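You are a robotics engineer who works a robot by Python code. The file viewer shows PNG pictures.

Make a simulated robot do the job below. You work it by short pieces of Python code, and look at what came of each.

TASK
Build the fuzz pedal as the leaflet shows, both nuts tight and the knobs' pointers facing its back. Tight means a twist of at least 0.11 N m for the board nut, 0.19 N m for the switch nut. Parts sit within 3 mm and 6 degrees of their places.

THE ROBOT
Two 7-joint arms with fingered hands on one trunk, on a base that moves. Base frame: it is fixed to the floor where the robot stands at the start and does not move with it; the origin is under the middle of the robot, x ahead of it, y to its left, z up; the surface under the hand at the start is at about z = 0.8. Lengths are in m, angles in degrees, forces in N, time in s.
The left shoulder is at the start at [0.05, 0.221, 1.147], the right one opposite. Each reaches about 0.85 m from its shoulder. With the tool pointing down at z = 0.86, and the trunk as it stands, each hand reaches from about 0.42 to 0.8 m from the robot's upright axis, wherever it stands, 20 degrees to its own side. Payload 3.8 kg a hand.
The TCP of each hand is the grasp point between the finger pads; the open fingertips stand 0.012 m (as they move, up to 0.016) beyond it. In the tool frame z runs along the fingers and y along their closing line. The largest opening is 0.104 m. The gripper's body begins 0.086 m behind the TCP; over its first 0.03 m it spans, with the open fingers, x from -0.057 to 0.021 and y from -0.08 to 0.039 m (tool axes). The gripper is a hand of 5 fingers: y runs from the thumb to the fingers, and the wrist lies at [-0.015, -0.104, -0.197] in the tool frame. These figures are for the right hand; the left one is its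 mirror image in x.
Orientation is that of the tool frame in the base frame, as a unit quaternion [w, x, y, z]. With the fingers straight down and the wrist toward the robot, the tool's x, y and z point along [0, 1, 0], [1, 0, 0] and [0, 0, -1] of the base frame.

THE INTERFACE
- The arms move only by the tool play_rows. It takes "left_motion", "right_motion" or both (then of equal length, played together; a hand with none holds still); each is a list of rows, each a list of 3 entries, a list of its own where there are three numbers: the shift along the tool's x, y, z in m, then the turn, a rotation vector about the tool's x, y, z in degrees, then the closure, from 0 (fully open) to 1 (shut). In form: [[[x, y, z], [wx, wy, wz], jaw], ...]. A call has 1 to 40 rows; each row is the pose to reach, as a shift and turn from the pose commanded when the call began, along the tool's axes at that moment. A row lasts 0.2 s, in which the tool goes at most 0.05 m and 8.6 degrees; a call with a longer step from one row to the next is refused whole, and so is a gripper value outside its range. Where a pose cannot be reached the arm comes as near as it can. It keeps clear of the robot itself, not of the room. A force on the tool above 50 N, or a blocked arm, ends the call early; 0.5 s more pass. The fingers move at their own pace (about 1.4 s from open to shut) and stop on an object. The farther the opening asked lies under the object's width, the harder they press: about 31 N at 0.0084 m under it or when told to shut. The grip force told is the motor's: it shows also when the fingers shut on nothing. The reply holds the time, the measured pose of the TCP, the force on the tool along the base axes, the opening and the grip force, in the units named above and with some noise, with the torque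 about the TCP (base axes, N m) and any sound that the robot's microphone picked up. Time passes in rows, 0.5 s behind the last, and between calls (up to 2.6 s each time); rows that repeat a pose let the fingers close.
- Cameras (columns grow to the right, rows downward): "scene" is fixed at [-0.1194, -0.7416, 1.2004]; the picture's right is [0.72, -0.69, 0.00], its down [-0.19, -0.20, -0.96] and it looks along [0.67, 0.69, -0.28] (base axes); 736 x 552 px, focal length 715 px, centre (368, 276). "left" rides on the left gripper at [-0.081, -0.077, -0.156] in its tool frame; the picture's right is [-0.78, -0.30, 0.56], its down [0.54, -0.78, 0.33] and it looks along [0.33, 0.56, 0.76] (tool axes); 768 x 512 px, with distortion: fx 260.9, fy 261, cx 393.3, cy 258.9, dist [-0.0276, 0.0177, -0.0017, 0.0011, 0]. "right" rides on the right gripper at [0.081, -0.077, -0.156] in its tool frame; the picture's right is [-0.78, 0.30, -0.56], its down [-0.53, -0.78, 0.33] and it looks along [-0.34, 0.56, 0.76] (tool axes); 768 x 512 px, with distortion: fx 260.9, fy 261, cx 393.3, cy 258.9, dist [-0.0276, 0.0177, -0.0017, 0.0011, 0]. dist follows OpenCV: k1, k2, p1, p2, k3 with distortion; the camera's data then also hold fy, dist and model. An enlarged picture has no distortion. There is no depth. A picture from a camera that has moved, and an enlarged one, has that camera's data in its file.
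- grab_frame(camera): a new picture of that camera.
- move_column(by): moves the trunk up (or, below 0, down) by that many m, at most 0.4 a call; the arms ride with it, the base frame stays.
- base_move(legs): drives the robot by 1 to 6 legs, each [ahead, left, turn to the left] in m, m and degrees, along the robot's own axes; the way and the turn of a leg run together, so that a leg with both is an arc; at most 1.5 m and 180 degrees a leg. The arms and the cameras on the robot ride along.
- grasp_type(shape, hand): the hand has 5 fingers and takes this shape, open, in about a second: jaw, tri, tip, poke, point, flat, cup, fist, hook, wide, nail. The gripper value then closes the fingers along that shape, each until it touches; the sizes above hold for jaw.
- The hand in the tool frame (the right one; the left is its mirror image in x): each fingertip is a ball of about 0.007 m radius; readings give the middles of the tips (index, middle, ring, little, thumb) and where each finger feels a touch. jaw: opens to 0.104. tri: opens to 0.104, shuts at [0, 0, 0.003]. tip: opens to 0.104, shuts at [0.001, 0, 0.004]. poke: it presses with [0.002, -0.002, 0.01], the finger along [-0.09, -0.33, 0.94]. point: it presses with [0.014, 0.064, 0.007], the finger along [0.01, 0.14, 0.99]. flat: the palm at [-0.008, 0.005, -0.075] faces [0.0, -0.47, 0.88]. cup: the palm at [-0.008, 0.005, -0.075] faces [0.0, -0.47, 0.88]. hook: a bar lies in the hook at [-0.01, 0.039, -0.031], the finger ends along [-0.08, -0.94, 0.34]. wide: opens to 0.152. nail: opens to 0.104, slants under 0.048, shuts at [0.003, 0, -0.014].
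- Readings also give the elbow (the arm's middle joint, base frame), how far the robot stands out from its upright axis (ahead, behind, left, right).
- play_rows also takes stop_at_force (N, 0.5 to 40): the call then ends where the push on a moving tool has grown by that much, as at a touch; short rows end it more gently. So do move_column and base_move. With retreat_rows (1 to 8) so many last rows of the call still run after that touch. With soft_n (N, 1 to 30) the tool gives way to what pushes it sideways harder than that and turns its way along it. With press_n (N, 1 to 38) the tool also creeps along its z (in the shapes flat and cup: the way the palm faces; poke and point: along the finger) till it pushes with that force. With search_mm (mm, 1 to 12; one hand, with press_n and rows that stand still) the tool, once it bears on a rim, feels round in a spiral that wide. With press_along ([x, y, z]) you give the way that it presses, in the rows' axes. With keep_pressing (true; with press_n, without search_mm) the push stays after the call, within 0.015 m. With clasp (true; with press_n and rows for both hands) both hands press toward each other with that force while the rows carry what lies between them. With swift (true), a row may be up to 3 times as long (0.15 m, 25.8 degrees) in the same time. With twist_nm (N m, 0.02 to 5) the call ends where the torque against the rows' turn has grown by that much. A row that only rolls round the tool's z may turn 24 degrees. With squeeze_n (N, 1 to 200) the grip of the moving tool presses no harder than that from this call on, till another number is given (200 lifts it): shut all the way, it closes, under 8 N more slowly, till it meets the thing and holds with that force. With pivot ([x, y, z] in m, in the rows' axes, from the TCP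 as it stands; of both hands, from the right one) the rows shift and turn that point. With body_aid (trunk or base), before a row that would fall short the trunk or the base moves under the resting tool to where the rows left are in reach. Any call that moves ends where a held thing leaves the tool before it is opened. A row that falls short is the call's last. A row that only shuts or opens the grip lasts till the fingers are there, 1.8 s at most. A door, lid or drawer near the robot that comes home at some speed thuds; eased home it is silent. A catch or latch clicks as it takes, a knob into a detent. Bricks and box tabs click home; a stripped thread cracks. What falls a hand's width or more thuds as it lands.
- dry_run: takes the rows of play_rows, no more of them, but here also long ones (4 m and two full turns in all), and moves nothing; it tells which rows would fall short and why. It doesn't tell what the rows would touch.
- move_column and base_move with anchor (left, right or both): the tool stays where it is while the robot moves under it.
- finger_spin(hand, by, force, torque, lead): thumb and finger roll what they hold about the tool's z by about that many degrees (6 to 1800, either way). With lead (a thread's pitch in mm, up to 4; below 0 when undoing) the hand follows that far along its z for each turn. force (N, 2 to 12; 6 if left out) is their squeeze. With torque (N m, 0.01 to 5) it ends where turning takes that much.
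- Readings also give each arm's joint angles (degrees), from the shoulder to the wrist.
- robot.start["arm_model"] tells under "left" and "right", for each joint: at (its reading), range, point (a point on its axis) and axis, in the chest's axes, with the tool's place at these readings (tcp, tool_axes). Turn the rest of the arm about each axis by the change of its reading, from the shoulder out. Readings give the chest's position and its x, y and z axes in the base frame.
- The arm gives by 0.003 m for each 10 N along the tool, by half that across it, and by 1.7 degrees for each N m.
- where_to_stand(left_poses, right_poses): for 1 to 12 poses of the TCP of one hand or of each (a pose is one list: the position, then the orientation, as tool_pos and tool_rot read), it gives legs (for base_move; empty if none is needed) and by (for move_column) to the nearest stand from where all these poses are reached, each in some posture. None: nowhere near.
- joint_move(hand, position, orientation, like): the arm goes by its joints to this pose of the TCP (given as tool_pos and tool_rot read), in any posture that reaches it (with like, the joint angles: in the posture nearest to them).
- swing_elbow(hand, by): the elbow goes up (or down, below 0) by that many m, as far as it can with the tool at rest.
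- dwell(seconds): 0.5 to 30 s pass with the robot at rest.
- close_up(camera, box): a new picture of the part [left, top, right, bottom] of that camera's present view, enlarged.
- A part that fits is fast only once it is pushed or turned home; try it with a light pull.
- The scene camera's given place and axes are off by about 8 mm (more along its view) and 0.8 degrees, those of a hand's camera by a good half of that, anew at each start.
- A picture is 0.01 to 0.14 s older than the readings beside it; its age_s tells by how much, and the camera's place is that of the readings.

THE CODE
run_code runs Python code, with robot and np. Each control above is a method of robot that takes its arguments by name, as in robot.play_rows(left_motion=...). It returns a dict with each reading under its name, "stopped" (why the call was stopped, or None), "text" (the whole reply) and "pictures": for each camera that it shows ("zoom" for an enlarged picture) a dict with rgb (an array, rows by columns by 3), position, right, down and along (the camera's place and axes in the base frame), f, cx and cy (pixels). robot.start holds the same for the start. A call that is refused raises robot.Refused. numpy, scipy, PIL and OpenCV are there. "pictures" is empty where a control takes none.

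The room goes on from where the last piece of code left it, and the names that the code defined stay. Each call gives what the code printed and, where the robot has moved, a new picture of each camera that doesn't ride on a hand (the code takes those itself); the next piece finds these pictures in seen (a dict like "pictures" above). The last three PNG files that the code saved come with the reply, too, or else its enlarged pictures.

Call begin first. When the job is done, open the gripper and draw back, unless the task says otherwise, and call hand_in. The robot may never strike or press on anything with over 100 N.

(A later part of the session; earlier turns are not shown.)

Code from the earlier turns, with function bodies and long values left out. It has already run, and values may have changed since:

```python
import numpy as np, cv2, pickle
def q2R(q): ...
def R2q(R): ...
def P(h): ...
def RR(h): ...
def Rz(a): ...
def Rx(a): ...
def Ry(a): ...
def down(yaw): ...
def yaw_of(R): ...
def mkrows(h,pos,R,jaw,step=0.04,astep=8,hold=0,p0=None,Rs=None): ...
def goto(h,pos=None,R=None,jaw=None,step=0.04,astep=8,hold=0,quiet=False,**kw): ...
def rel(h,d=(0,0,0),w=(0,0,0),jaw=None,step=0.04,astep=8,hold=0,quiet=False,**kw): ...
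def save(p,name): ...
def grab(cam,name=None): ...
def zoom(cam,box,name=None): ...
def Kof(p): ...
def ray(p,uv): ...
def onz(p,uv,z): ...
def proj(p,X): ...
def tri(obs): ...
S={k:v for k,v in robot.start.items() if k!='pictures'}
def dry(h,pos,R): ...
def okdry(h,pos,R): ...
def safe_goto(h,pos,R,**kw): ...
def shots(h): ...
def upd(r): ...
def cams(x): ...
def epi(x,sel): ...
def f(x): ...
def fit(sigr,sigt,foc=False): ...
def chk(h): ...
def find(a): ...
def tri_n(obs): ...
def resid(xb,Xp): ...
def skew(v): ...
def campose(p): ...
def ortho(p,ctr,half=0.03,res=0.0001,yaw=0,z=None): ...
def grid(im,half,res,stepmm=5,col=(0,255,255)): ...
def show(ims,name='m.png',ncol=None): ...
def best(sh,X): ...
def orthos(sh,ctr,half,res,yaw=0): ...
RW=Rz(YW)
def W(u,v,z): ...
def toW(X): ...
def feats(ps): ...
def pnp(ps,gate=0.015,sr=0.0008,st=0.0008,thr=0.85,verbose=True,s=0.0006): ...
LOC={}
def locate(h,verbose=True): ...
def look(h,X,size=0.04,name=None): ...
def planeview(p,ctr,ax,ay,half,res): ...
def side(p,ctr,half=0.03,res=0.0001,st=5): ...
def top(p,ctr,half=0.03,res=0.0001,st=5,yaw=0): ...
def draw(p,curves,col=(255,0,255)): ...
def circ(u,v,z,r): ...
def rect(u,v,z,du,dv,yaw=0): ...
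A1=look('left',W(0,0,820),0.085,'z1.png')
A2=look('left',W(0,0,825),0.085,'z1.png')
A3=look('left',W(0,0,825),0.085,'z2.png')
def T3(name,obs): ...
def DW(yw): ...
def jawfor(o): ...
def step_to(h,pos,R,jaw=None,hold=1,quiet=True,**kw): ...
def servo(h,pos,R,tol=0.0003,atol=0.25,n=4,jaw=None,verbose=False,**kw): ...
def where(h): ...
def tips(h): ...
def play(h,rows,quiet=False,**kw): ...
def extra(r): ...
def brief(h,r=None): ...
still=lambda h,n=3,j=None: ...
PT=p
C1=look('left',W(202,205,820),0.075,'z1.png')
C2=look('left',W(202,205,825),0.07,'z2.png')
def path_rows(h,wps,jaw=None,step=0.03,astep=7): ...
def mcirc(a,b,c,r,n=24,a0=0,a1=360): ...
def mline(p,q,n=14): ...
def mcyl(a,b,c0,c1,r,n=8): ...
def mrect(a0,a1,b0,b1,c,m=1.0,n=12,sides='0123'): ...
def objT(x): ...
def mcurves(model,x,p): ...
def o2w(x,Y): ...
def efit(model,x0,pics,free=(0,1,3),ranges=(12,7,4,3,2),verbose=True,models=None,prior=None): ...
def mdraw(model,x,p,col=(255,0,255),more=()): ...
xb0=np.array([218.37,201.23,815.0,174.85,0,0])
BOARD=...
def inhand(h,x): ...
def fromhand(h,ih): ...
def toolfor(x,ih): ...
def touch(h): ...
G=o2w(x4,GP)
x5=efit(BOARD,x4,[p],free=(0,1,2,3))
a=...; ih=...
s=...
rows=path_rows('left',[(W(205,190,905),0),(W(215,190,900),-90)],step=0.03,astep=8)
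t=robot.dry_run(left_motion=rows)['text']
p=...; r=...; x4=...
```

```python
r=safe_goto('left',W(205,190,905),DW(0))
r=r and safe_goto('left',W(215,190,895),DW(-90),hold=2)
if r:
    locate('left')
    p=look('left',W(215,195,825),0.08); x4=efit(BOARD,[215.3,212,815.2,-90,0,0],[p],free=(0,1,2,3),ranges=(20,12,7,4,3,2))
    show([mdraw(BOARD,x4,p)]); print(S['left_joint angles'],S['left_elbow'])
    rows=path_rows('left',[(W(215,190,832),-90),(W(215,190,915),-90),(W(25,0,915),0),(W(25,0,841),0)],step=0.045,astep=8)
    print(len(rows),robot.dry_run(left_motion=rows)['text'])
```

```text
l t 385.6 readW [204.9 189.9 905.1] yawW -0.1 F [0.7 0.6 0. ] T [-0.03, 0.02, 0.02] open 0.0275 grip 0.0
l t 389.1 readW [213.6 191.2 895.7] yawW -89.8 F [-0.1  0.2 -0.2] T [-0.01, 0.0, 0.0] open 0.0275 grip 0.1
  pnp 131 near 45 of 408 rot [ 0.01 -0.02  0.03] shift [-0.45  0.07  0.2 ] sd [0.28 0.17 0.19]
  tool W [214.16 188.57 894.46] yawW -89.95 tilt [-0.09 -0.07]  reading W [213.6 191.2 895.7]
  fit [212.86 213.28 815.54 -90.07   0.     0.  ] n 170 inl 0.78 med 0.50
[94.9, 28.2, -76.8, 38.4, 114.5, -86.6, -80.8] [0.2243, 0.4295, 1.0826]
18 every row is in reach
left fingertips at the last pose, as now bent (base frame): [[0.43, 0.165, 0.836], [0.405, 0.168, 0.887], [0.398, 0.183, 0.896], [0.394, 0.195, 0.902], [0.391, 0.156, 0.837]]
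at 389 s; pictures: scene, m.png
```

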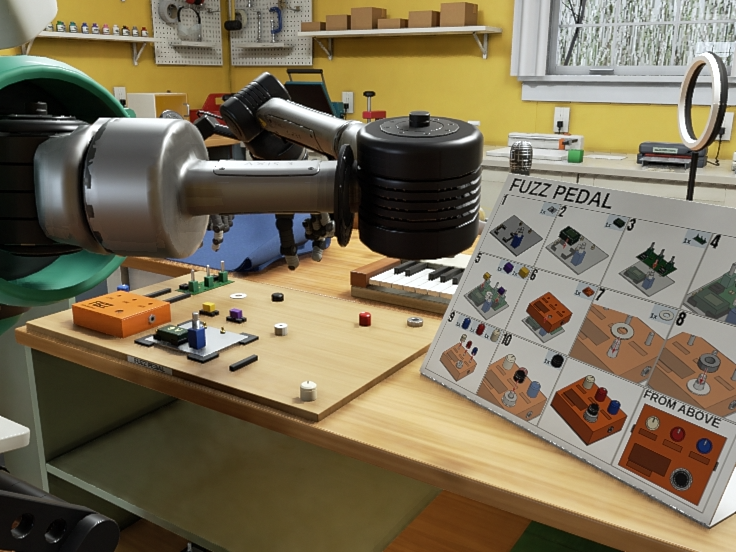

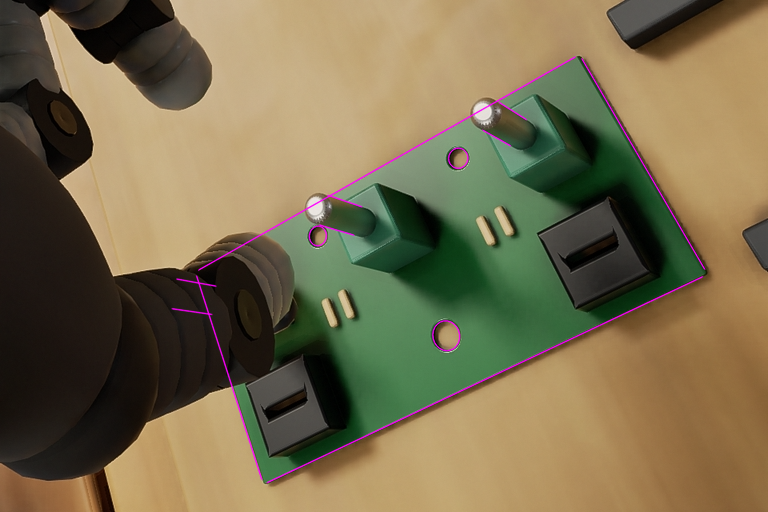

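```python
add=r'''
def mslab(a0,a1,b0,b1,c0,c1,n=16,m=1.0,sides='0123'): return ('slab',(a0,a1,b0,b1,c0,c1,n,m,sides))
def mcurves(model,x,p):
    o,R=objT(x); c=R.T@(campose(p)[0]-o)*1000; out=[]
    for k,d in model:
        if k=='c': out.append(d)
        elif k=='slab':
            a0,a1,b0,b1,c0,c1,n,m,sides=d
            for sd,near in zip('0123',(c[0]>a1,c[1]>b1,c[0]<a0,c[1]<b0)):
                if sd in sides: out.append(mrect(a0,a1,b0,b1,c0 if near else c1,m,n,sd)[0][1])
        else:
            a,b,c0,c1,r,n=d; e=np.array([c[0]-a,c[1]-b]); D=np.linalg.norm(e); e/=D
            if D<r*1.5: continue
            for sg in (1,-1):
                q=np.array([a,b])+r*(e*r/D+sg*np.array([-e[1],e[0]])*np.sqrt(1-(r/D)**2))
                out.append(np.linspace([*q,c0],[*q,c1],n))
    return out
'''
exec(add); open('lib.py','a').write(add)
BOARD=[mcirc(0,0,0,2.95),mcirc(31.8,18.85,0,2.2),mcirc(31.8,-18.85,0,2.2),mslab(-10.85,38.65,-52.3,52.3,-1.4,0,n=20)]+[mcyl(22.8,b,22,37,2.95) for b in (-37.65,0,37.65)]
efit(BOARD,xb0,[C1,C2],free=(0,1,2,3))
x4=efit(BOARD,x4,[p],free=(0,1,2,3))
GP=[22.8,0,17.7]
G=o2w(x4,GP); print(toW(G))
step_to('left',G+[0,0,0.035],DW(x4[3]),jaw=jawfor(26),step=0.02,hold=2); locate('left')
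p=look('left',G,0.07); x4=efit(BOARD,x4,[p],free=(0,1,2,3)); G=o2w(x4,GP); print(toW(G))
r=step_to('left',G,DW(x4[3]),step=0.005,hold=2,stop_at_force=3); locate('left')
p=look('left',G,0.06); x4=efit(BOARD,x4,[p],free=(0,1,2,3)); G=o2w(x4,GP); print(toW(G)); tips('left')
s=look('scene',G,0.06)
show([mdraw(BOARD,x4,p),s['rgb']])
```

```text
fit [218.27 201.11 815.25 174.77   0.     0.  ] n 387 inl 0.83 med 0.35
  fit [212.92 213.15 815.33 -90.     0.     0.  ] n 170 inl 0.85 med 0.42
[212.921  190.3475 833.0328]
  pnp 97 near 37 of 344 rot [0.04 0.   0.03] shift [ 0.43 -0.79  0.68] sd [0.26 0.19 0.2 ]
  tool W [213.43 190.99 868.07] yawW -89.93 tilt [-0.04 -0.04]  reading W [213.4 192.3 868.1]
  fit [212.8  213.35 815.15 -89.93   0.     0.  ] n 175 inl 0.81 med 0.41
[212.8264 190.5481 832.85  ]
  pnp 53 near 13 of 243 rot [-0.   -0.01 -0.03] shift [-0.9  -0.25  1.12] sd [0.35 0.28 0.28]
  tool W [213.77 190.39 833.68] yawW -89.99 tilt [-0.1  -0.08]  reading W [212.1 191.8 834.2]
  fit [213.44 213.25 814.87 -89.98   0.     0.  ] n 138 inl 0.81 med 0.42
[213.4485 190.4475 832.5665]
  index [214.2 169.8 829.2] middle [222.8 193.7 880.6] thumb [214.4 210.8 831.1] mid [214.3 190.3 830.2] {}
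at 392 s; pictures: scene, m.png
```

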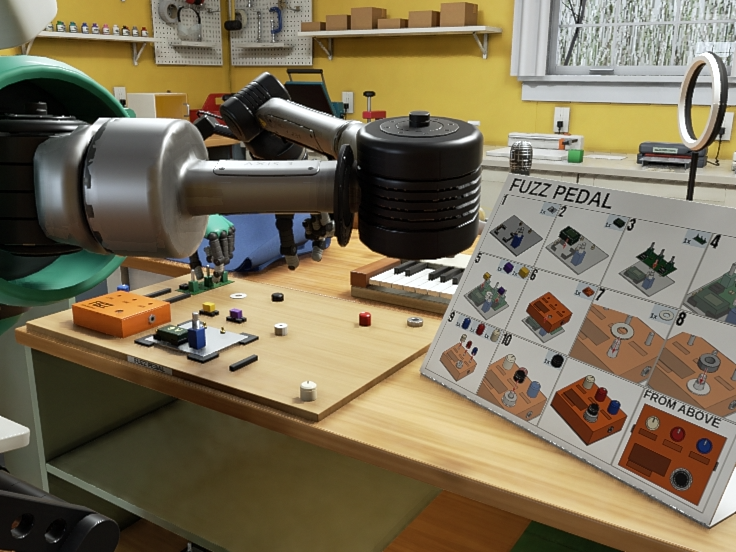

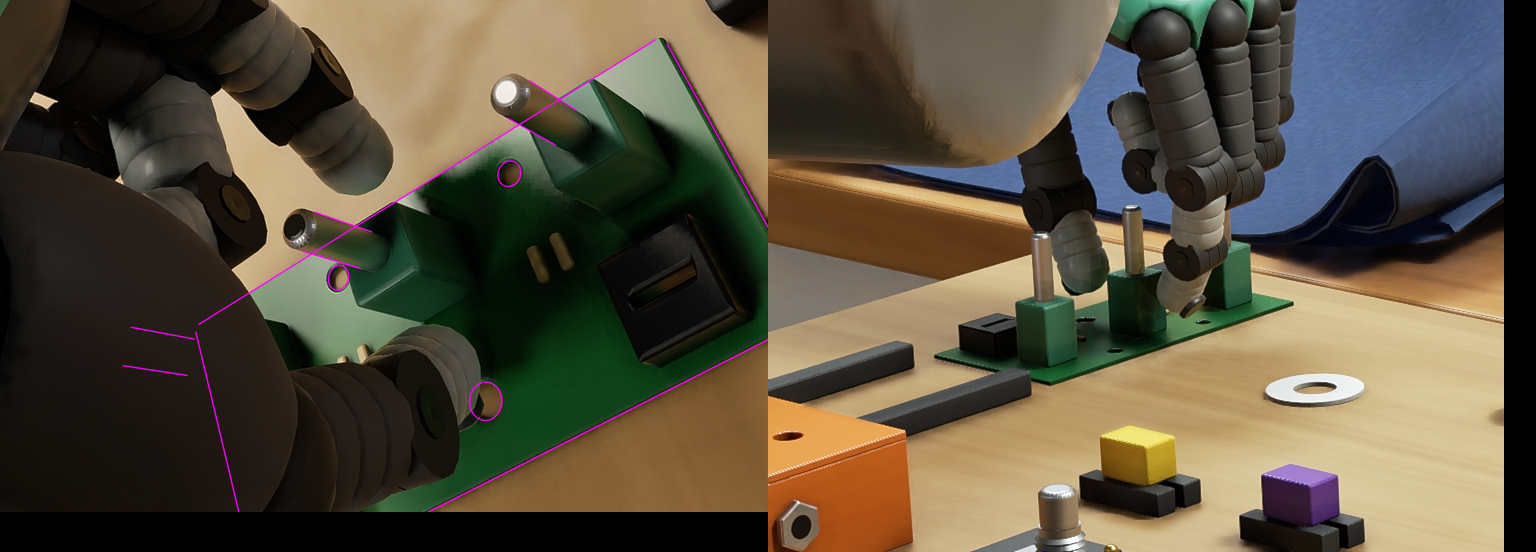

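```python
rel('left',RW@[-0.0006,0,-0.0011],hold=1,quiet=True)
r=rel('left',jaw=0.96,hold=2,squeeze_n=8); locate('left'); tips('left')
p=look('left',G,0.07); x5=efit(BOARD,x4,[p],free=(0,1,2,3)); ih=inhand('left',x5); print(ih[0]*1000)
assert r['stopped'] is None and 0.008<S['left_opening']<0.015
r=rel('left',[0,0,0.075],step=0.008,hold=1); touch('left')
assert r['stopped'] is None
safe_goto('right',W(70,-210,920),DW(40),hold=1)
locate('left'); p=look('left',LOC['left']['p']-[0,0,0.015],0.07); x6=efit(BOARD,fromhand('left',ih),[p],free=(0,1,2,3,4,5),ranges=(15,7,4,3,2))
locate('right'); q=look('right',W(15,0,830),0.08)
show([mdraw(BOARD,x6,p),q['rgb']])
```

```text
l t 395.0 readW [213.2 190.9 832.4] yawW -89.8 F [0.2 0.1 0.1] T [0.01, 0.02, 0.02] open 0.011 grip 8.0
  pnp 42 near 1 of 257 rot [0.02 0.04 0.03] shift [-0.37 -0.46 -0.09] sd [0.59 0.54 0.67]
  tool W [214.04 190.18 831.28] yawW -89.94 tilt [-0.01 -0.07]  reading W [213.2 190.9 832.4]
  index [213.5 179.2 827.1] middle [222.8 193.8 886.7] thumb [214.4 202.2 828.1] mid [213.9 190.7 827.6] {'left_touch': [[-0.0011, 0.0062, 0.004], None, None, None, [-0.0006, -0.0072, 0.0034]]}
  fit [214.67 214.24 814.25 -92.05   0.     0.  ] n 153 inl 0.83 med 0.46
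[  0.6561 -24.0788  17.002 ]
l t 397.7 readW [212.8 191.5 907.4] yawW -89.8 F [-0.2  1.1 -0.6] T [0.0, 0.0, 0.0] open 0.011 grip 8.5
  touch [[-0.0012, 0.0061, 0.0044], None, None, None, [0.0011, -0.0073, 0.0024]]
r t 399.7 readW [  69.8 -211.5  921. ] yawW 39.8 F [-0.3 -0.1  1.2] T [0.01, -0.01, -0.01] open 0.0362 grip 0.0
  pnp 149 near 45 of 440 rot [ 0.03 -0.06  0.04] shift [-0.58 -0.45  0.09] sd [0.26 0.15 0.19]
  tool W [213.02 190.75 907.13] yawW -89.93 tilt [-0.09 -0.05]  reading W [212.7 191.6 907.2]
  fit [212.88 214.76 889.45 -90.72   1.25   1.01] n 147 inl 0.73 med 0.47
  pnp 167 near 41 of 440 rot [ 0.01 -0.02  0.  ] shift [-0.23 -0.28 -0.11] sd [0.16 0.19 0.17]
  tool W [  69.4  -210.77  922.44] yawW 39.77 tilt [ 0.32 -0.13]  reading W [  69.8 -211.5  921. ]
at 400 s; pictures: scene, m.png
```

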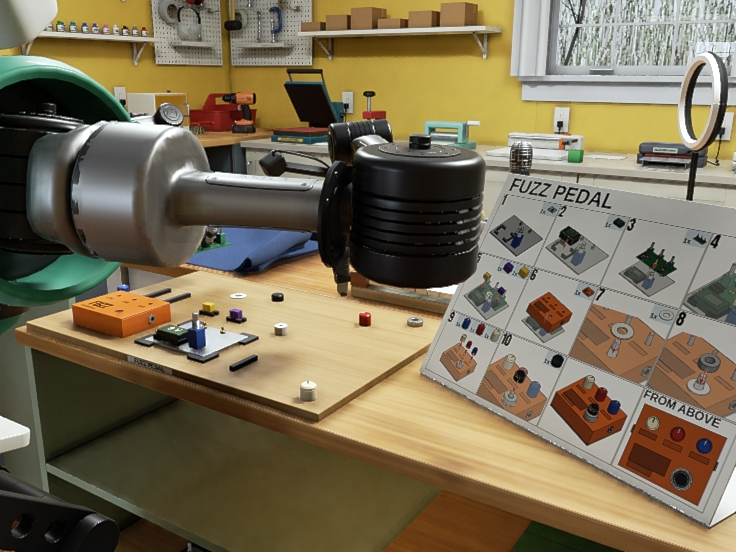

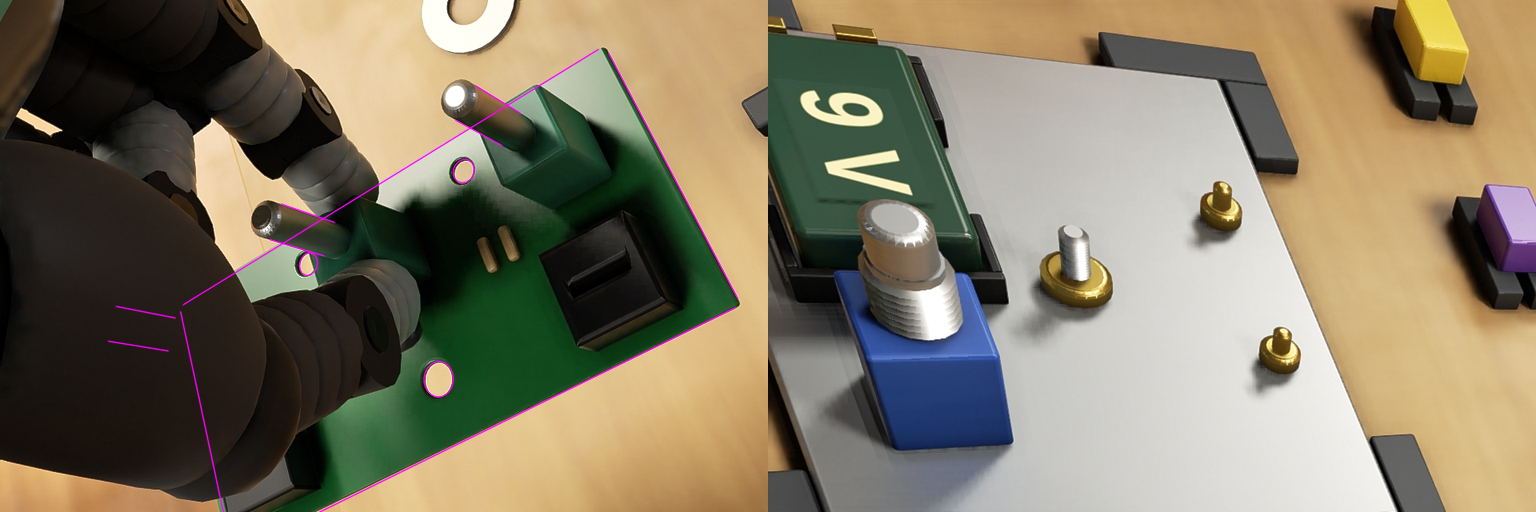

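```python
print(S['right_elbow'])
PLATE=[mslab(-46.55,46.55,-59.5,59.5,0,0,n=20,m=2),mcyl(2.85,0,7,15,2.35),mcyl(34.65,18.9,6,9,1.7,5),mcyl(34.65,-18.9,6,9,1.7,5),mcyl(-25.8,-28.1,43,49,4.5)]
xp=efit(PLATE,[0,0.1,817.7,0,0,0],[A1,A2,A3],free=(0,1,2,3),ranges=(4,3,2))
xp=efit(PLATE,[-0.3,0.5,817.7,0,0,0],[PT,q],free=(0,1,3),ranges=(5,3,2))
a=mdraw(PLATE,xp,q)
ih=inhand('left',x6)
rows=path_rows('left',[(W(180,160,912),-80),(W(26,0,912),0)],step=0.015,astep=5)
t=robot.dry_run(left_motion=rows)['text']; print(len(rows),t.split('\n')[0]); assert 'every row' in t
r=play('left',rows+[rows[-1]]); assert r['stopped'] is None
r=goto('left',W(26.5,0,868),DW(0),step=0.008,stop_at_force=3,hold=2); assert r['stopped'] is None
locate('left'); locate('right')
p=look('left',W(15,-10,845),0.065); q=look('right',W(15,0,845),0.07); s=look('scene',W(15,0,845),0.07)
x6=efit(BOARD,fromhand('left',ih),[p,q],free=(0,1,2,3,4,5),ranges=(15,7,4,3,2))
show([a,mdraw(BOARD,x6,p),mdraw(BOARD,x6,q),mdraw(BOARD,x6,s)],ncol=2)
```

```text
[0.272, -0.4079, 1.0889]
  fit [ -0.14   0.13 817.35  -0.04   0.     0.  ] n 304 inl 0.70 med 0.70
  fit [ -0.69   0.5  817.7    0.1    0.     0.  ] n 211 inl 0.75 med 0.60
20 every row is in reach
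l t 404.9 readW [ 24.2  -0.  910.3] yawW -0.3 F [ 0.2 -0.3 -1.1] T [0.02, -0.01, -0.01] open 0.0109 grip 8.1
l t 407.1 readW [ 27.3  -0.5 867.1] yawW -0.1 F [-0.   0.3 -0.6] T [0.02, 0.01, 0.01] open 0.0109 grip 8.1
  pnp 213 near 38 of 442 rot [-0.04  0.01  0.03] shift [0.14 1.45 0.36] sd [0.14 0.17 0.21]
  tool W [ 27.35   0.77 868.28] yawW -0.01 tilt [-0.02  0.03]  reading W [ 27.3  -0.5 867.1]
  pnp 148 near 33 of 393 rot [ 0.01 -0.01  0.  ] shift [-0.19 -0.31 -0.16] sd [0.16 0.19 0.18]
  tool W [  69.17 -211.21  922.21] yawW 39.74 tilt [ 0.32 -0.13]  reading W [  69.5 -212.   920.8]
  fit [  3.41   0.71 850.47  -0.62  -0.63   1.13] n 275 inl 0.80 med 0.37
at 407 s; pictures: scene, m.png
```

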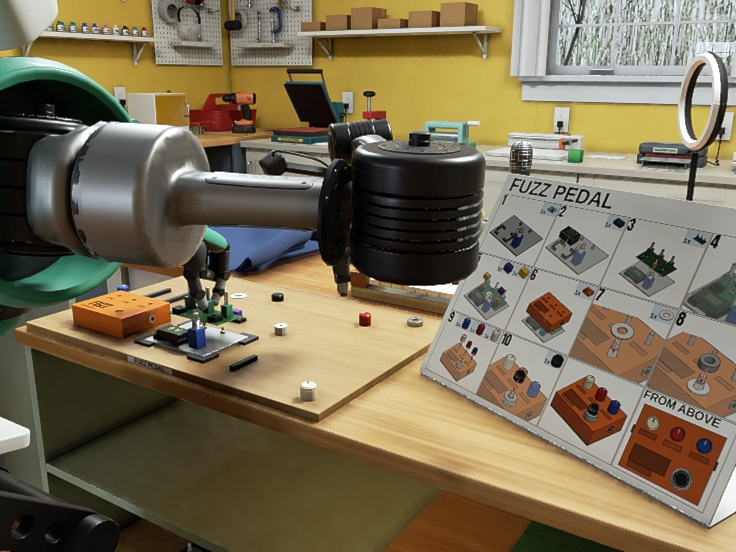

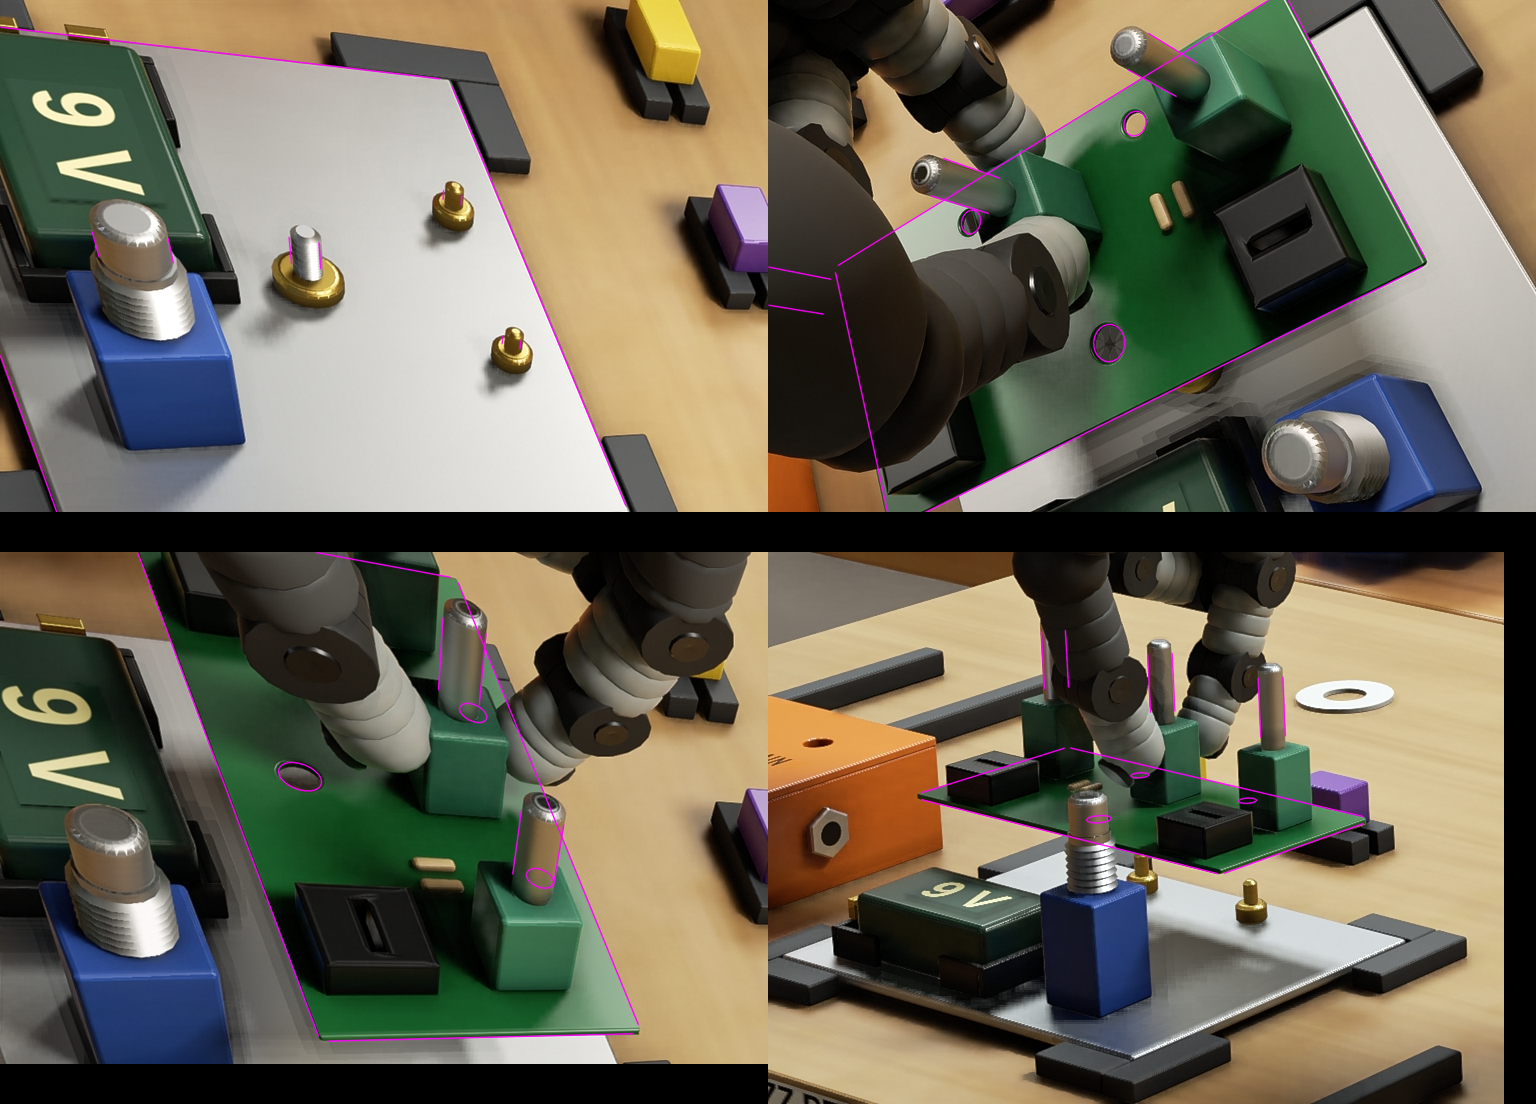

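```python
add=r'''
def other(h): return 'left' if h=='right' else 'right'
def measure(h,model,ih,off=(0,0,0),size=0.065,cams=None,free=(0,1,2,3,4,5),ranges=(10,6,4,3,2),prior=None,verbose=True):
    locate(h,verbose=False); x=fromhand(h,ih); pics=[]
    for c in cams or [h,other(h)]:
        if c!=h and c!='scene': locate(c,verbose=False)
        pics.append(look(c,o2w(x,off),size))
    x=efit(model,x,pics,free=free,ranges=ranges,prior=prior,verbose=verbose); return x,inhand(h,x),pics
def carry(h,ih,xt,**kw):
    pos,R=toolfor(np.array(xt,float),ih); return step_to(h,pos,R,**kw)
'''
exec(add); open('lib.py','a').write(add)
ih=inhand('left',x6); TB=[2.25,0.5,839,0.1,0,0]
for i in range(3):
    r=carry('left',ih,TB,step=0.005,stop_at_force=3)
    x6,ih,pics=measure('left',BOARD,ih,(12,-10,0))
    if r['stopped'] or (np.hypot(x6[0]-TB[0],x6[1]-TB[1])<0.3 and abs(x6[3]-TB[3])<0.5): break
r=carry('left',ih,[2.25,0.5,832,0.1,0,0],step=0.002,stop_at_force=3,quiet=False)
x6,ih,pics=measure('left',BOARD,ih,(12,-10,0))
s=look('scene',W(15,0,835),0.07)
show([mdraw(BOARD,x6,pics[0]),pics[1]['rgb'],s['rgb']],ncol=2)
```

```text
fit [  1.99   0.18 838.55  -0.1   -0.24   0.09] n 271 inl 0.81 med 0.34
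  fit [  2.65   0.1  840.19   0.5    0.35  -0.56] n 275 inl 0.77 med 0.48
  fit [  2.13   1.71 838.02  -1.01  -0.18  -1.33] n 266 inl 0.83 med 0.38
l t 411.2 readW [ 26.4   0.2 849.9] yawW 1.8 F [0.8 0.  2. ] T [0.01, 0.02, -0.03] open 0.0128 grip 8.0
  fit [  2.76   2.29 832.79  -1.2    1.52   4.65] n 177 inl 0.75 med 0.53
at 411 s; pictures: scene, m.png
```

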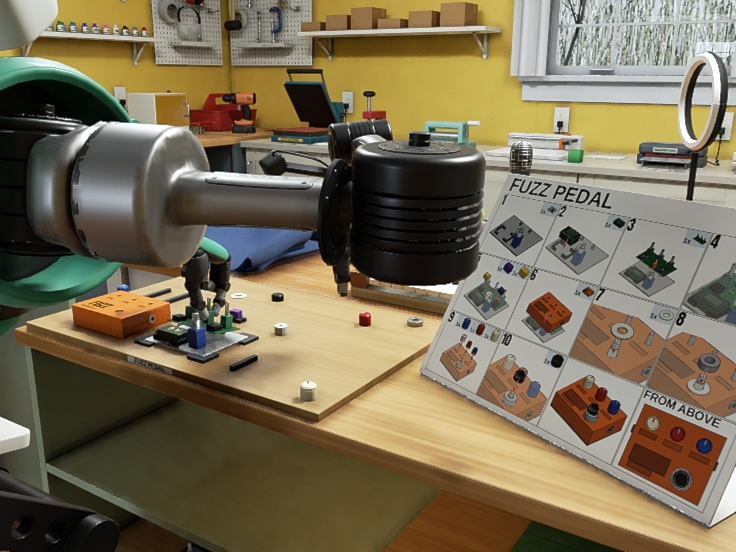

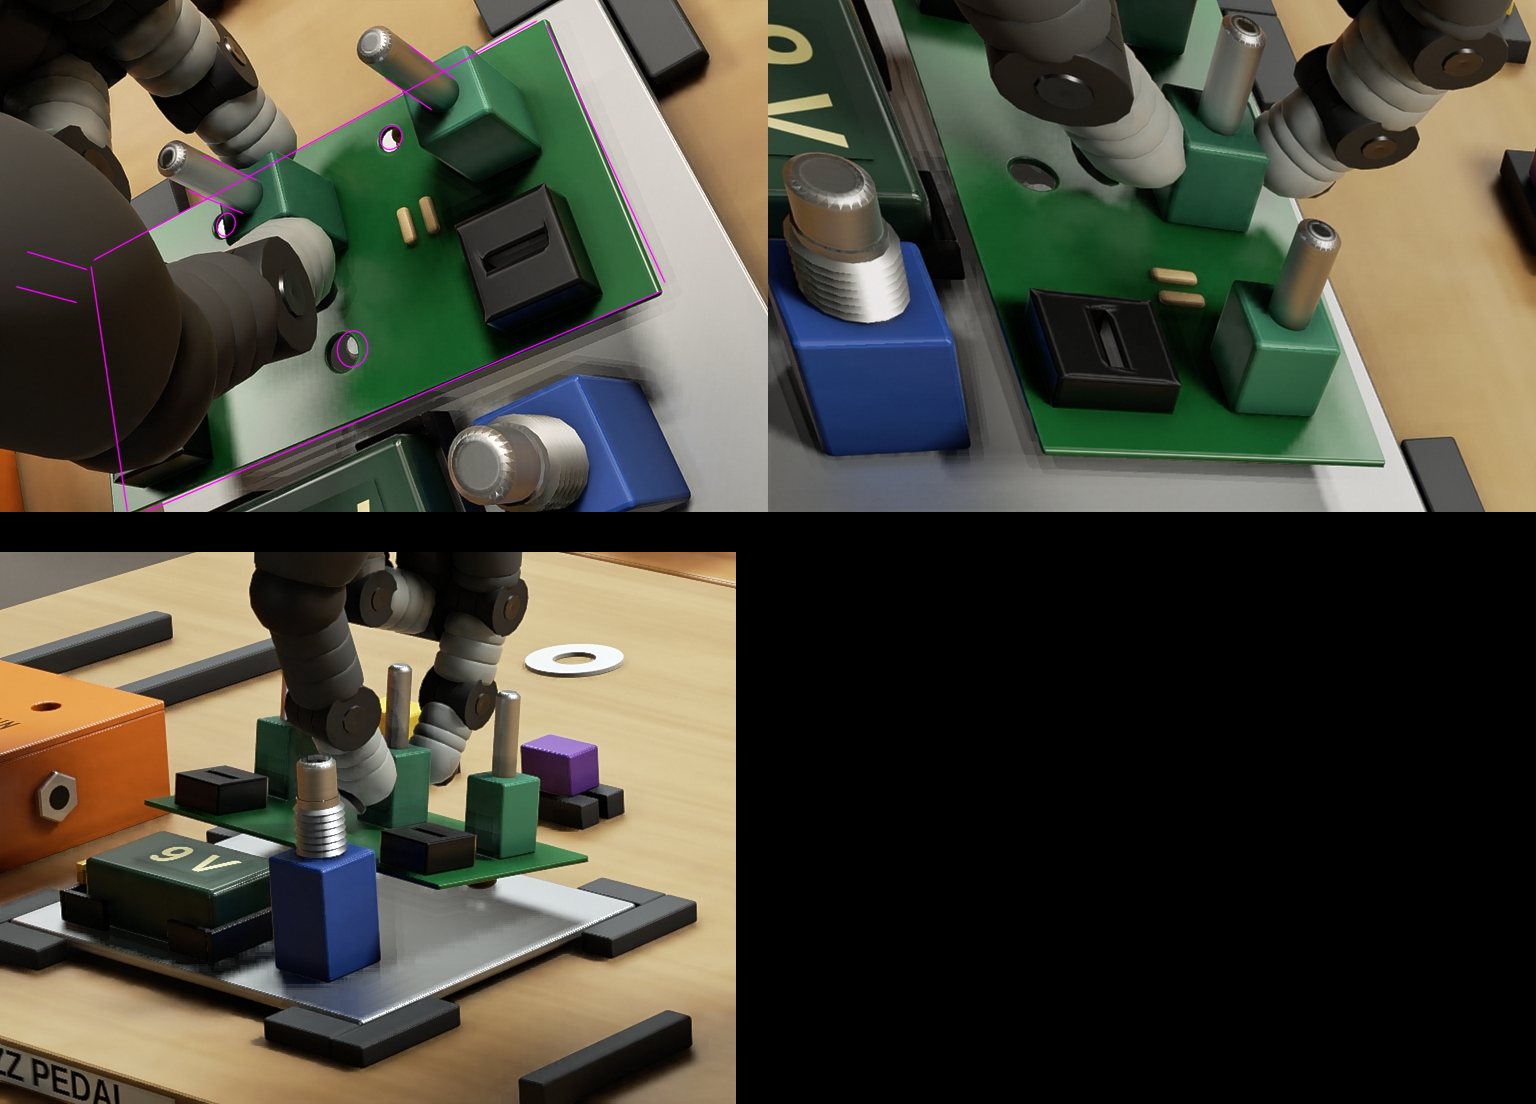

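```python
ih_prev=ih
rel('left',[0,0,0.006],step=0.002,hold=2)
x6,ih,pics=measure('left',BOARD,ih,(12,-10,0),ranges=(25,15,10,6,4,3,2)); where('left'); tips('left')
for i in range(3):
    upd(robot.dwell(seconds=0.7))
    x6,ih,pics=measure('left',BOARD,ih,(12,-10,0)); where('left'); print(S['left_fingertips'][0],S['left_fingertips'][4])
show([mdraw(BOARD,x6,pics[0]),mdraw(BOARD,x6,pics[1])],ncol=2)
```

```text
l t 412.4 readW [ 25.9   0.9 855.6] yawW 1.7 F [ 0.1  0.1 -0.2] T [0.03, 0.03, -0.01] open 0.0128 grip 7.8
  fit [  2.21   1.06 839.47  -1.06  -0.36   3.3 ] n 261 inl 0.73 med 0.56
l W [ 26.41   0.17 855.44] yawW 1.73 tilt [-0.65  0.42] read [ 25.9   0.9 855.6] F [ 0.1  0.1 -0.2] open 0.0128 grip 7.8
  index [ 37.8  -1.2 852.3] middle [ 23.3   7.3 913.4] thumb [ 14.4  -0.5 853.9] mid [ 26.1  -0.8 853.1] {'left_touch': [[-0.0014, 0.0069, 0.0029], None, None, None, [-0.0001, -0.0063, 0.0024]]}
  fit [  1.72  -1.38 839.75   2.51  -0.75   2.16] n 262 inl 0.76 med 0.51
l W [ 26.06  -0.2  855.92] yawW 1.74 tilt [-0.65  0.41] read [ 25.5   0.5 856.1] F [-0.3  0.3 -0.5] open 0.0132 grip 8.0
[-0.0017, 0.0114, 0.003] [-0.0015, -0.0117, 0.0015]
  fit [  1.74  -1.13 839.82   2.07  -0.75   2.17] n 262 inl 0.75 med 0.45
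l W [ 26.18  -0.2  855.93] yawW 1.73 tilt [-0.64  0.41] read [ 25.6   0.4 856.1] F [-0.2  0.  -0.4] open 0.0132 grip 8.3
[-0.0017, 0.0114, 0.003] [-0.0015, -0.0117, 0.0015]
  fit [  1.89  -0.93 838.96   2.1   -0.21   1.69] n 264 inl 0.82 med 0.33
l W [ 26.1   -0.23 855.89] yawW 1.73 tilt [-0.65  0.41] read [ 25.6   0.4 856. ] F [ 0.4 -0.1 -0.3] open 0.0132 grip 8.0
[-0.0017, 0.0114, 0.003] [-0.0015, -0.0117, 0.0015]
at 415 s; pictures: scene, m.png
```

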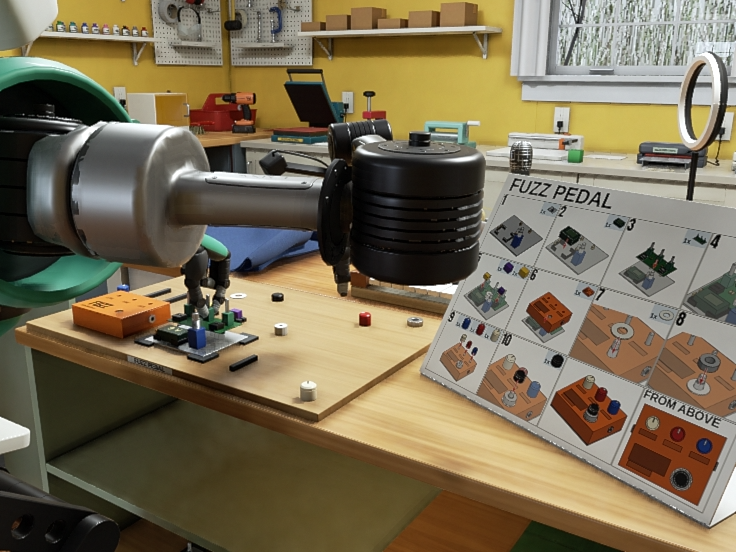

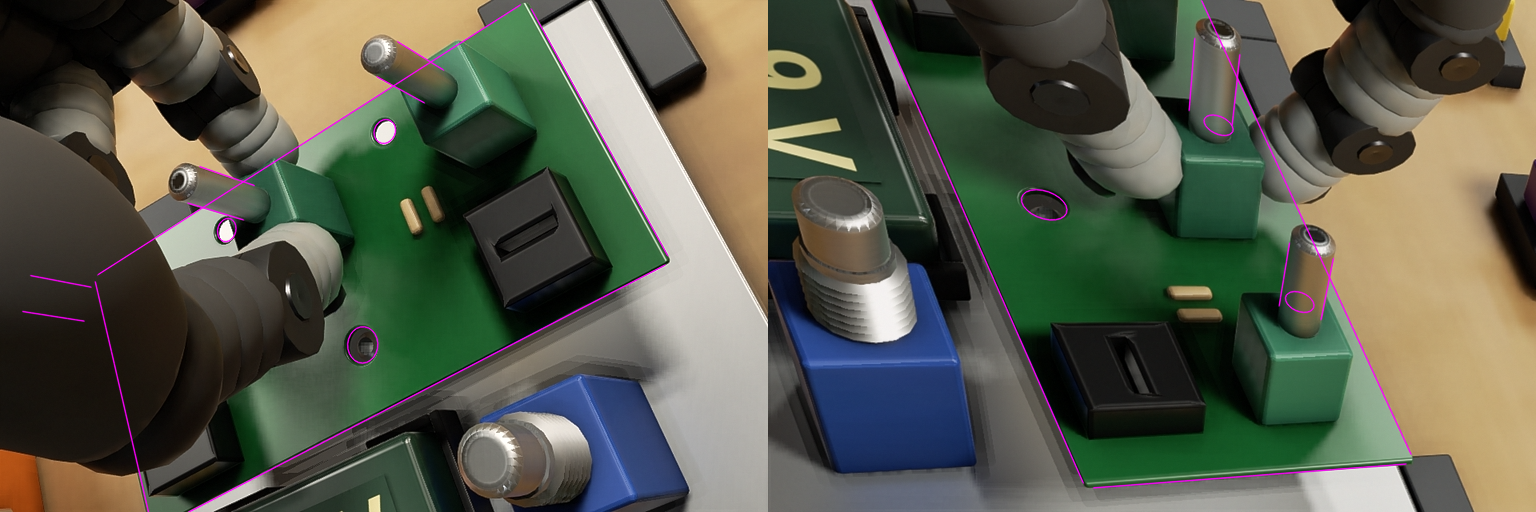

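```python
r=carry('left',ih,[2.25,0.5,838,0.1,0,0.8],step=0.002,stop_at_force=2.5,hold=5)
x6,ih,pics=measure('left',BOARD,ih,(12,-10,0)); where('left')
for i in range(5):
    e=np.array([2.25-x6[0],0.5-x6[1]])
    dz=-2.5 if np.linalg.norm(e)<0.7 else 0
    if x6[2]<834.5: break
    r=rel('left',RW@np.r_[e*0.8,dz]/1000,step=0.001,stop_at_force=2,hold=4,quiet=True)
    x6,ih,pics=measure('left',BOARD,ih,(12,-10,0)); where('left')
    if r['stopped']: break
show([mdraw(BOARD,x6,pics[0]),pics[1]['rgb']],ncol=2)
```

```text
fit [  1.81   0.16 838.94   0.     0.07   0.76] n 268 inl 0.75 med 0.42
l W [ 26.     0.04 855.81] yawW -0.28 tilt [0.33 0.75] read [ 25.4  -0.2 856. ] F [-0.  -0.  -0.3] open 0.0132 grip 8.0
  fit [  2.83   0.66 836.11  -0.07  -2.32   2.14] n 257 inl 0.79 med 0.43
l W [ 26.77   0.78 853.33] yawW -0.28 tilt [0.34 0.7 ] read [ 25.1   1.1 853.7] F [-0.3 -0.4 -0. ] open 0.0131 grip 8.4
  fit [  2.83  -0.06 834.82  -0.12  -2.57   1.37] n 267 inl 0.78 med 0.49
l W [ 26.92   0.36 851.17] yawW -0.28 tilt [0.32 0.75] read [ 26.2   0.4 850.5] F [-0.2 -0.2 -0.5] open 0.0131 grip 8.2
  fit [  2.04   0.44 833.55   0.24  -3.22   1.34] n 266 inl 0.75 med 0.49
l W [ 25.82   1.05 850.37] yawW -0.28 tilt [0.32 0.76] read [ 24.2  -0.  849.6] F [-0.2 -0.2 -0.5] open 0.0131 grip 8.1
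at 420 s; pictures: scene, m.png
```

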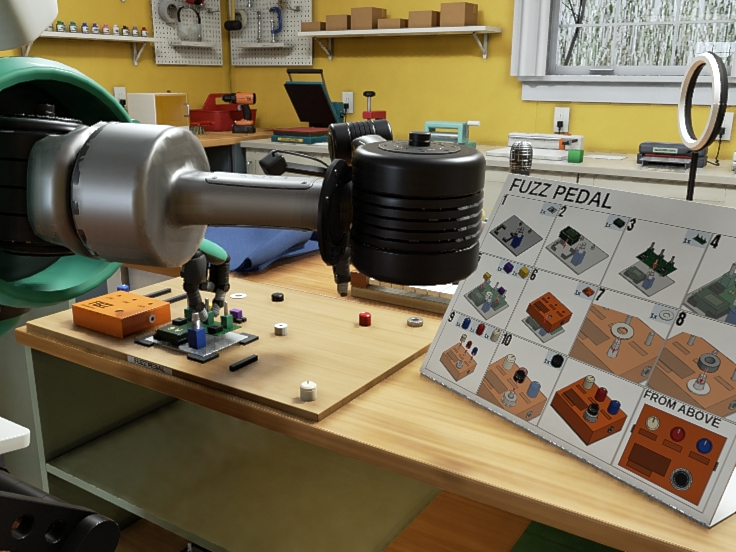

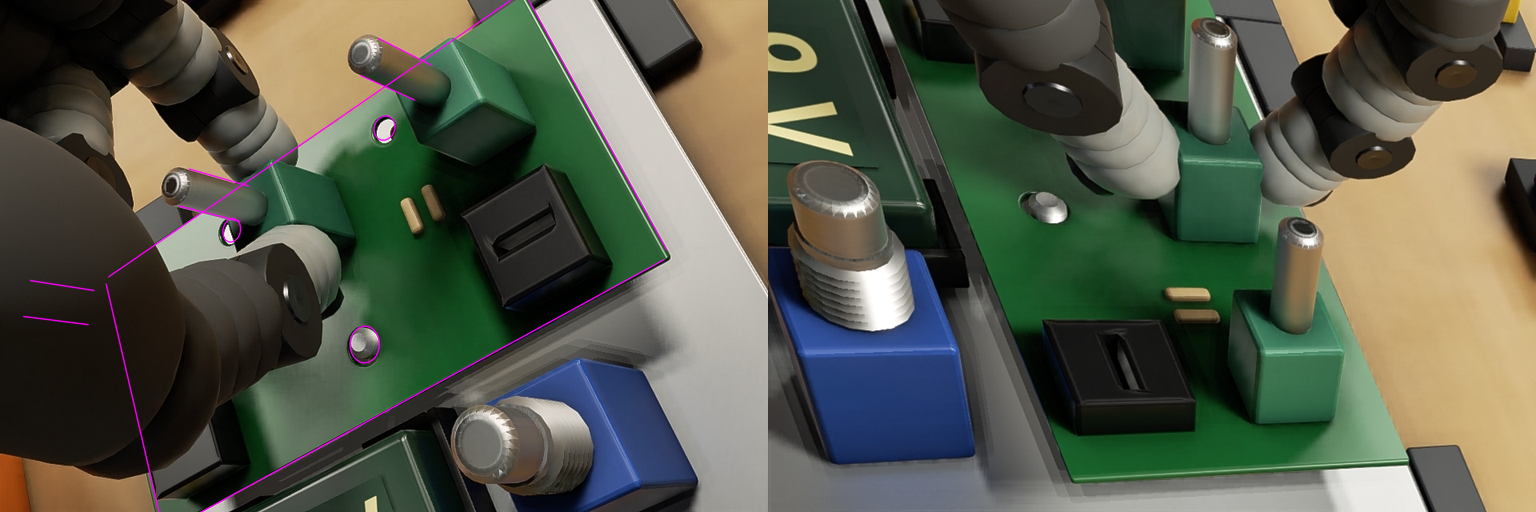

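```python
for i in range(5):
    ctr=toW(o2w(x6,[25,0,0])); e=np.array([27.25-ctr[0],0.55-ctr[1]]); e=np.clip(e,-0.6,0.6)
    r=rel('left',RW@np.r_[e*0.6,-2.2]/1000,step=0.001,stop_at_force=2,hold=3,quiet=True)
    x6,ih,pics=measure('left',BOARD,ih,(12,-10,0)); where('left')
    if r['stopped'] or x6[2]<825.2 or S['left_mean force'][2]>1.2: break
s=look('scene',W(15,0,830),0.06)
show([pics[0]['rgb'],pics[1]['rgb'],s['rgb']],ncol=2)
```

```text
fit [  1.75   0.34 831.41   0.1   -3.94   1.13] n 256 inl 0.80 med 0.33
l W [ 25.72   1.2  848.01] yawW -0.28 tilt [0.32 0.78] read [ 25.    1.5 848.5] F [ 0.3 -0.8  0.1] open 0.0131 grip 8.4
  fit [  1.94   0.21 830.54  -0.04  -4.92   1.99] n 252 inl 0.76 med 0.48
l W [ 26.12   1.04 846.65] yawW -0.27 tilt [0.29 0.78] read [ 25.    1.5 847.2] F [-0.1 -1.  -0.1] open 0.0131 grip 8.1
  fit [  1.99   0.08 828.52  -0.04  -3.58   1.52] n 251 inl 0.82 med 0.40
l W [ 26.27   0.78 844.16] yawW -0.27 tilt [0.31 0.76] read [ 25.5  -0.6 843.8] F [ 0.3 -1.   0.6] open 0.0131 grip 8.4
   > stopped in row 5 (left hand): the force on the tool changed by as much as was asked; the commanded pose now lies on the row's line, as far along as the tool got
  fit [  1.72  -0.42 828.65  -0.15  -3.21   0.18] n 242 inl 0.75 med 0.54
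l W [ 26.09   0.43 843.73] yawW -0.22 tilt [0.3  0.81] read [ 25.   -0.8 843.3] F [-0.9 -2.   1.8] open 0.0135 grip 7.9
at 426 s; pictures: scene, m.png
```

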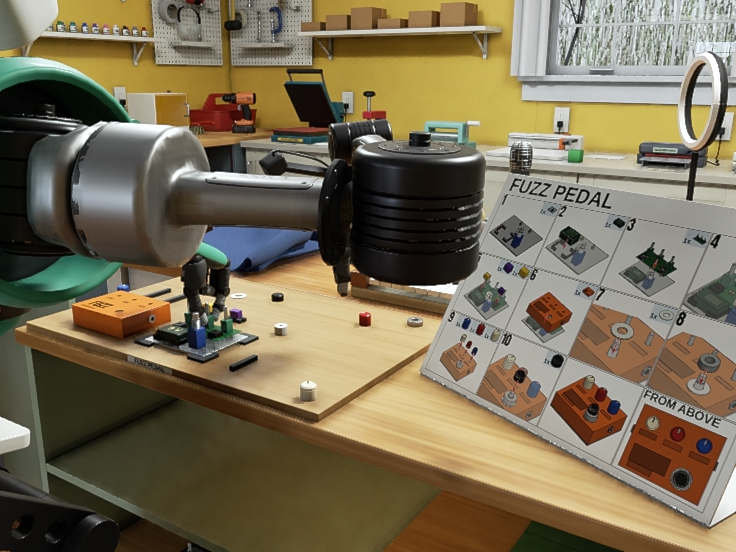

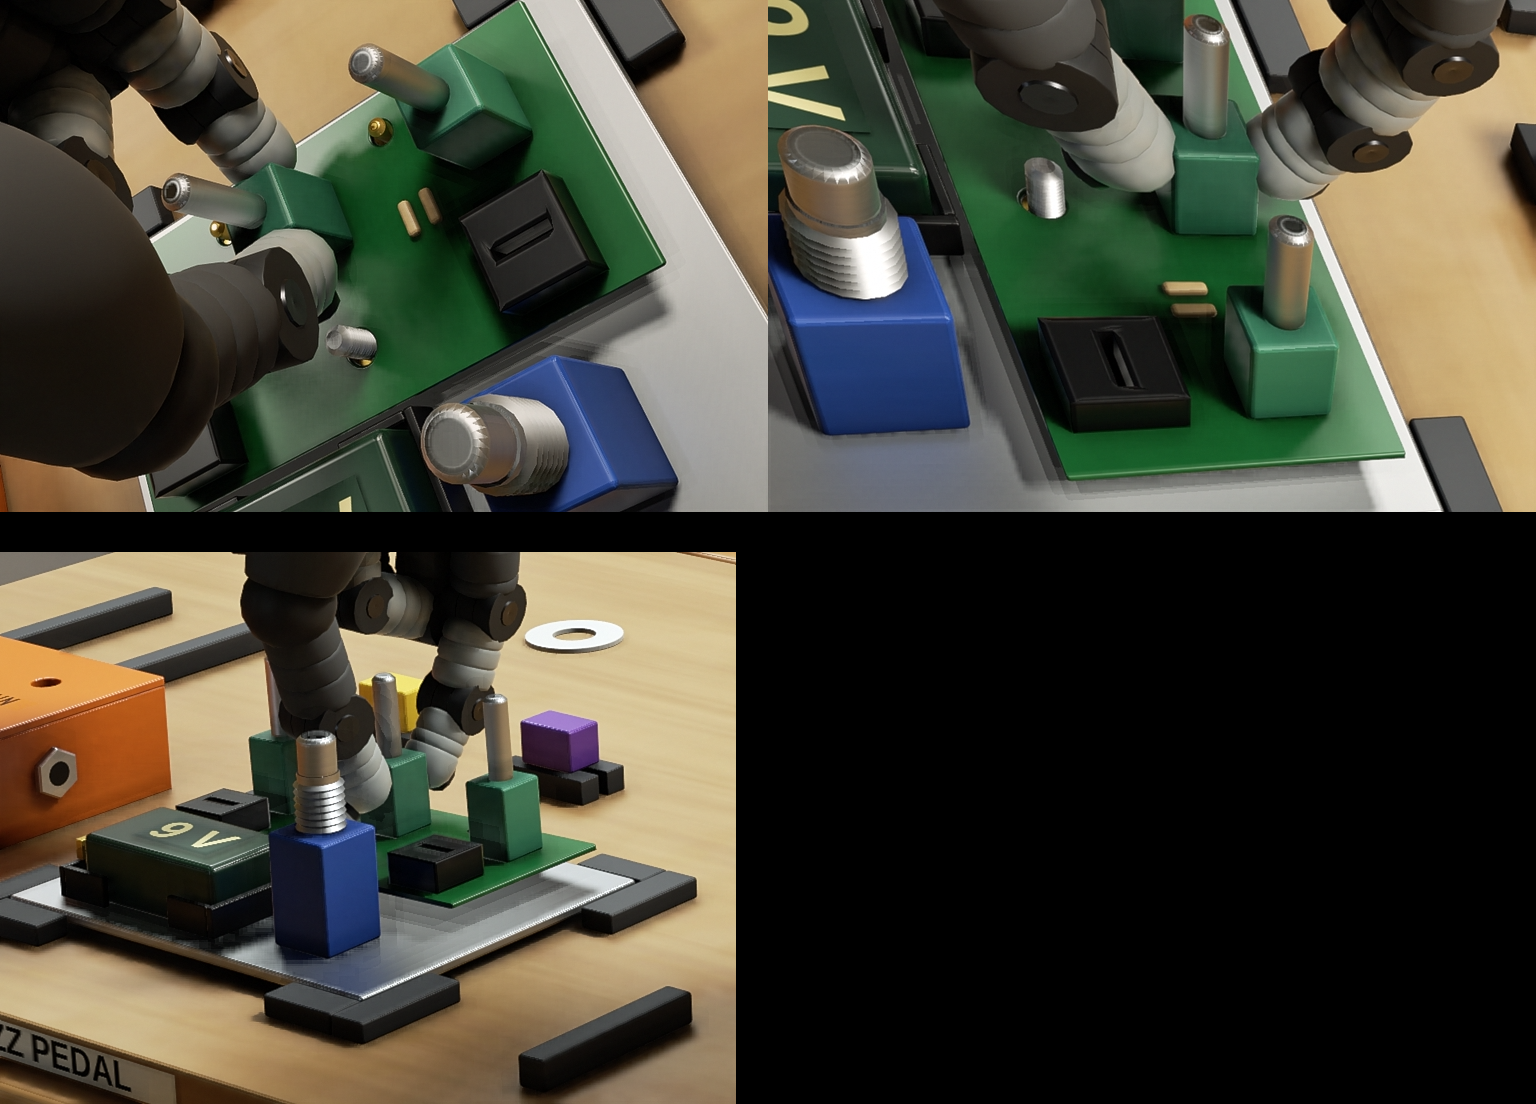

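```python
r=rel('left',RW@[-0.0001,-0.0009,0],hold=3)
r=rel('left',RW@[0,0,-0.003],step=0.0007,stop_at_force=2.5,hold=3)
x6,ih,pics=measure('left',BOARD,ih,(12,-10,0)); where('left'); tips('left')
r=rel('left',RW@[0.002,0,0],jaw=jawfor(18),hold=4)
locate('left',verbose=False); locate('right',verbose=False)
p=look('left',W(15,-10,828),0.065); q=look('right',W(15,0,828),0.07); s=look('scene',W(15,0,830),0.06)
x7=efit(BOARD,[2.1,0.3,824.5,0,0,0],[p,q],free=(0,1,2,3,4,5)); tips('left')
show([mdraw(BOARD,x7,p),q['rgb'],s['rgb']],ncol=2)
```

```text
l t 426.8 readW [ 25.3   0.1 844.8] yawW -0.2 F [ 0.6 -0.2 -1. ] T [0.0, 0.01, 0.0] open 0.0134 grip 7.8
l t 428.4 readW [ 24.8  -0.3 842.5] yawW -0.2 F [1.2 0.3 0.3] T [0.01, -0.02, 0.05] open 0.0134 grip 7.5
   > stopped in row 6 (left hand): the force on the tool changed by as much as was asked; the commanded pose now lies on the row's line, as far along as the tool got
  fit [  2.06  -0.   826.23  -0.59  -0.33   0.18] n 264 inl 0.75 med 0.39
l W [ 25.46   0.03 843.03] yawW -0.24 tilt [0.32 0.8 ] read [ 24.8  -0.3 842.5] F [1.2 0.3 0.3] open 0.0134 grip 7.5
  index [ 36.5  -2.  840.2] middle [ 21.7   6.9 901. ] thumb [ 13.4   0.  840.7] mid [ 24.9  -1.  840.4] {'left_touch': [[-0.0026, 0.0072, 0.0027], None, None, None, [-0.0001, -0.0059, 0.0026]]}
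l t 429.6 readW [ 26.   -1.3 842.5] yawW -0.3 F [-0.7 -0.1  0.3] T [0.01, 0.0, 0.02] open 0.0178 grip 0.0
  fit [  2.72  -1.02 826.89   0.18  -0.11  -0.36] n 235 inl 0.84 med 0.39
  index [ 41.3  -1.7 838.6] middle [ 23.5   6.1 900.7] thumb [ 12.6  -0.7 840.1] mid [ 26.9  -1.2 839.3] {'left_touch': [None, None, None, None, [0.0001, -0.0063, 0.0025]]}
at 430 s; pictures: scene, m.png
```

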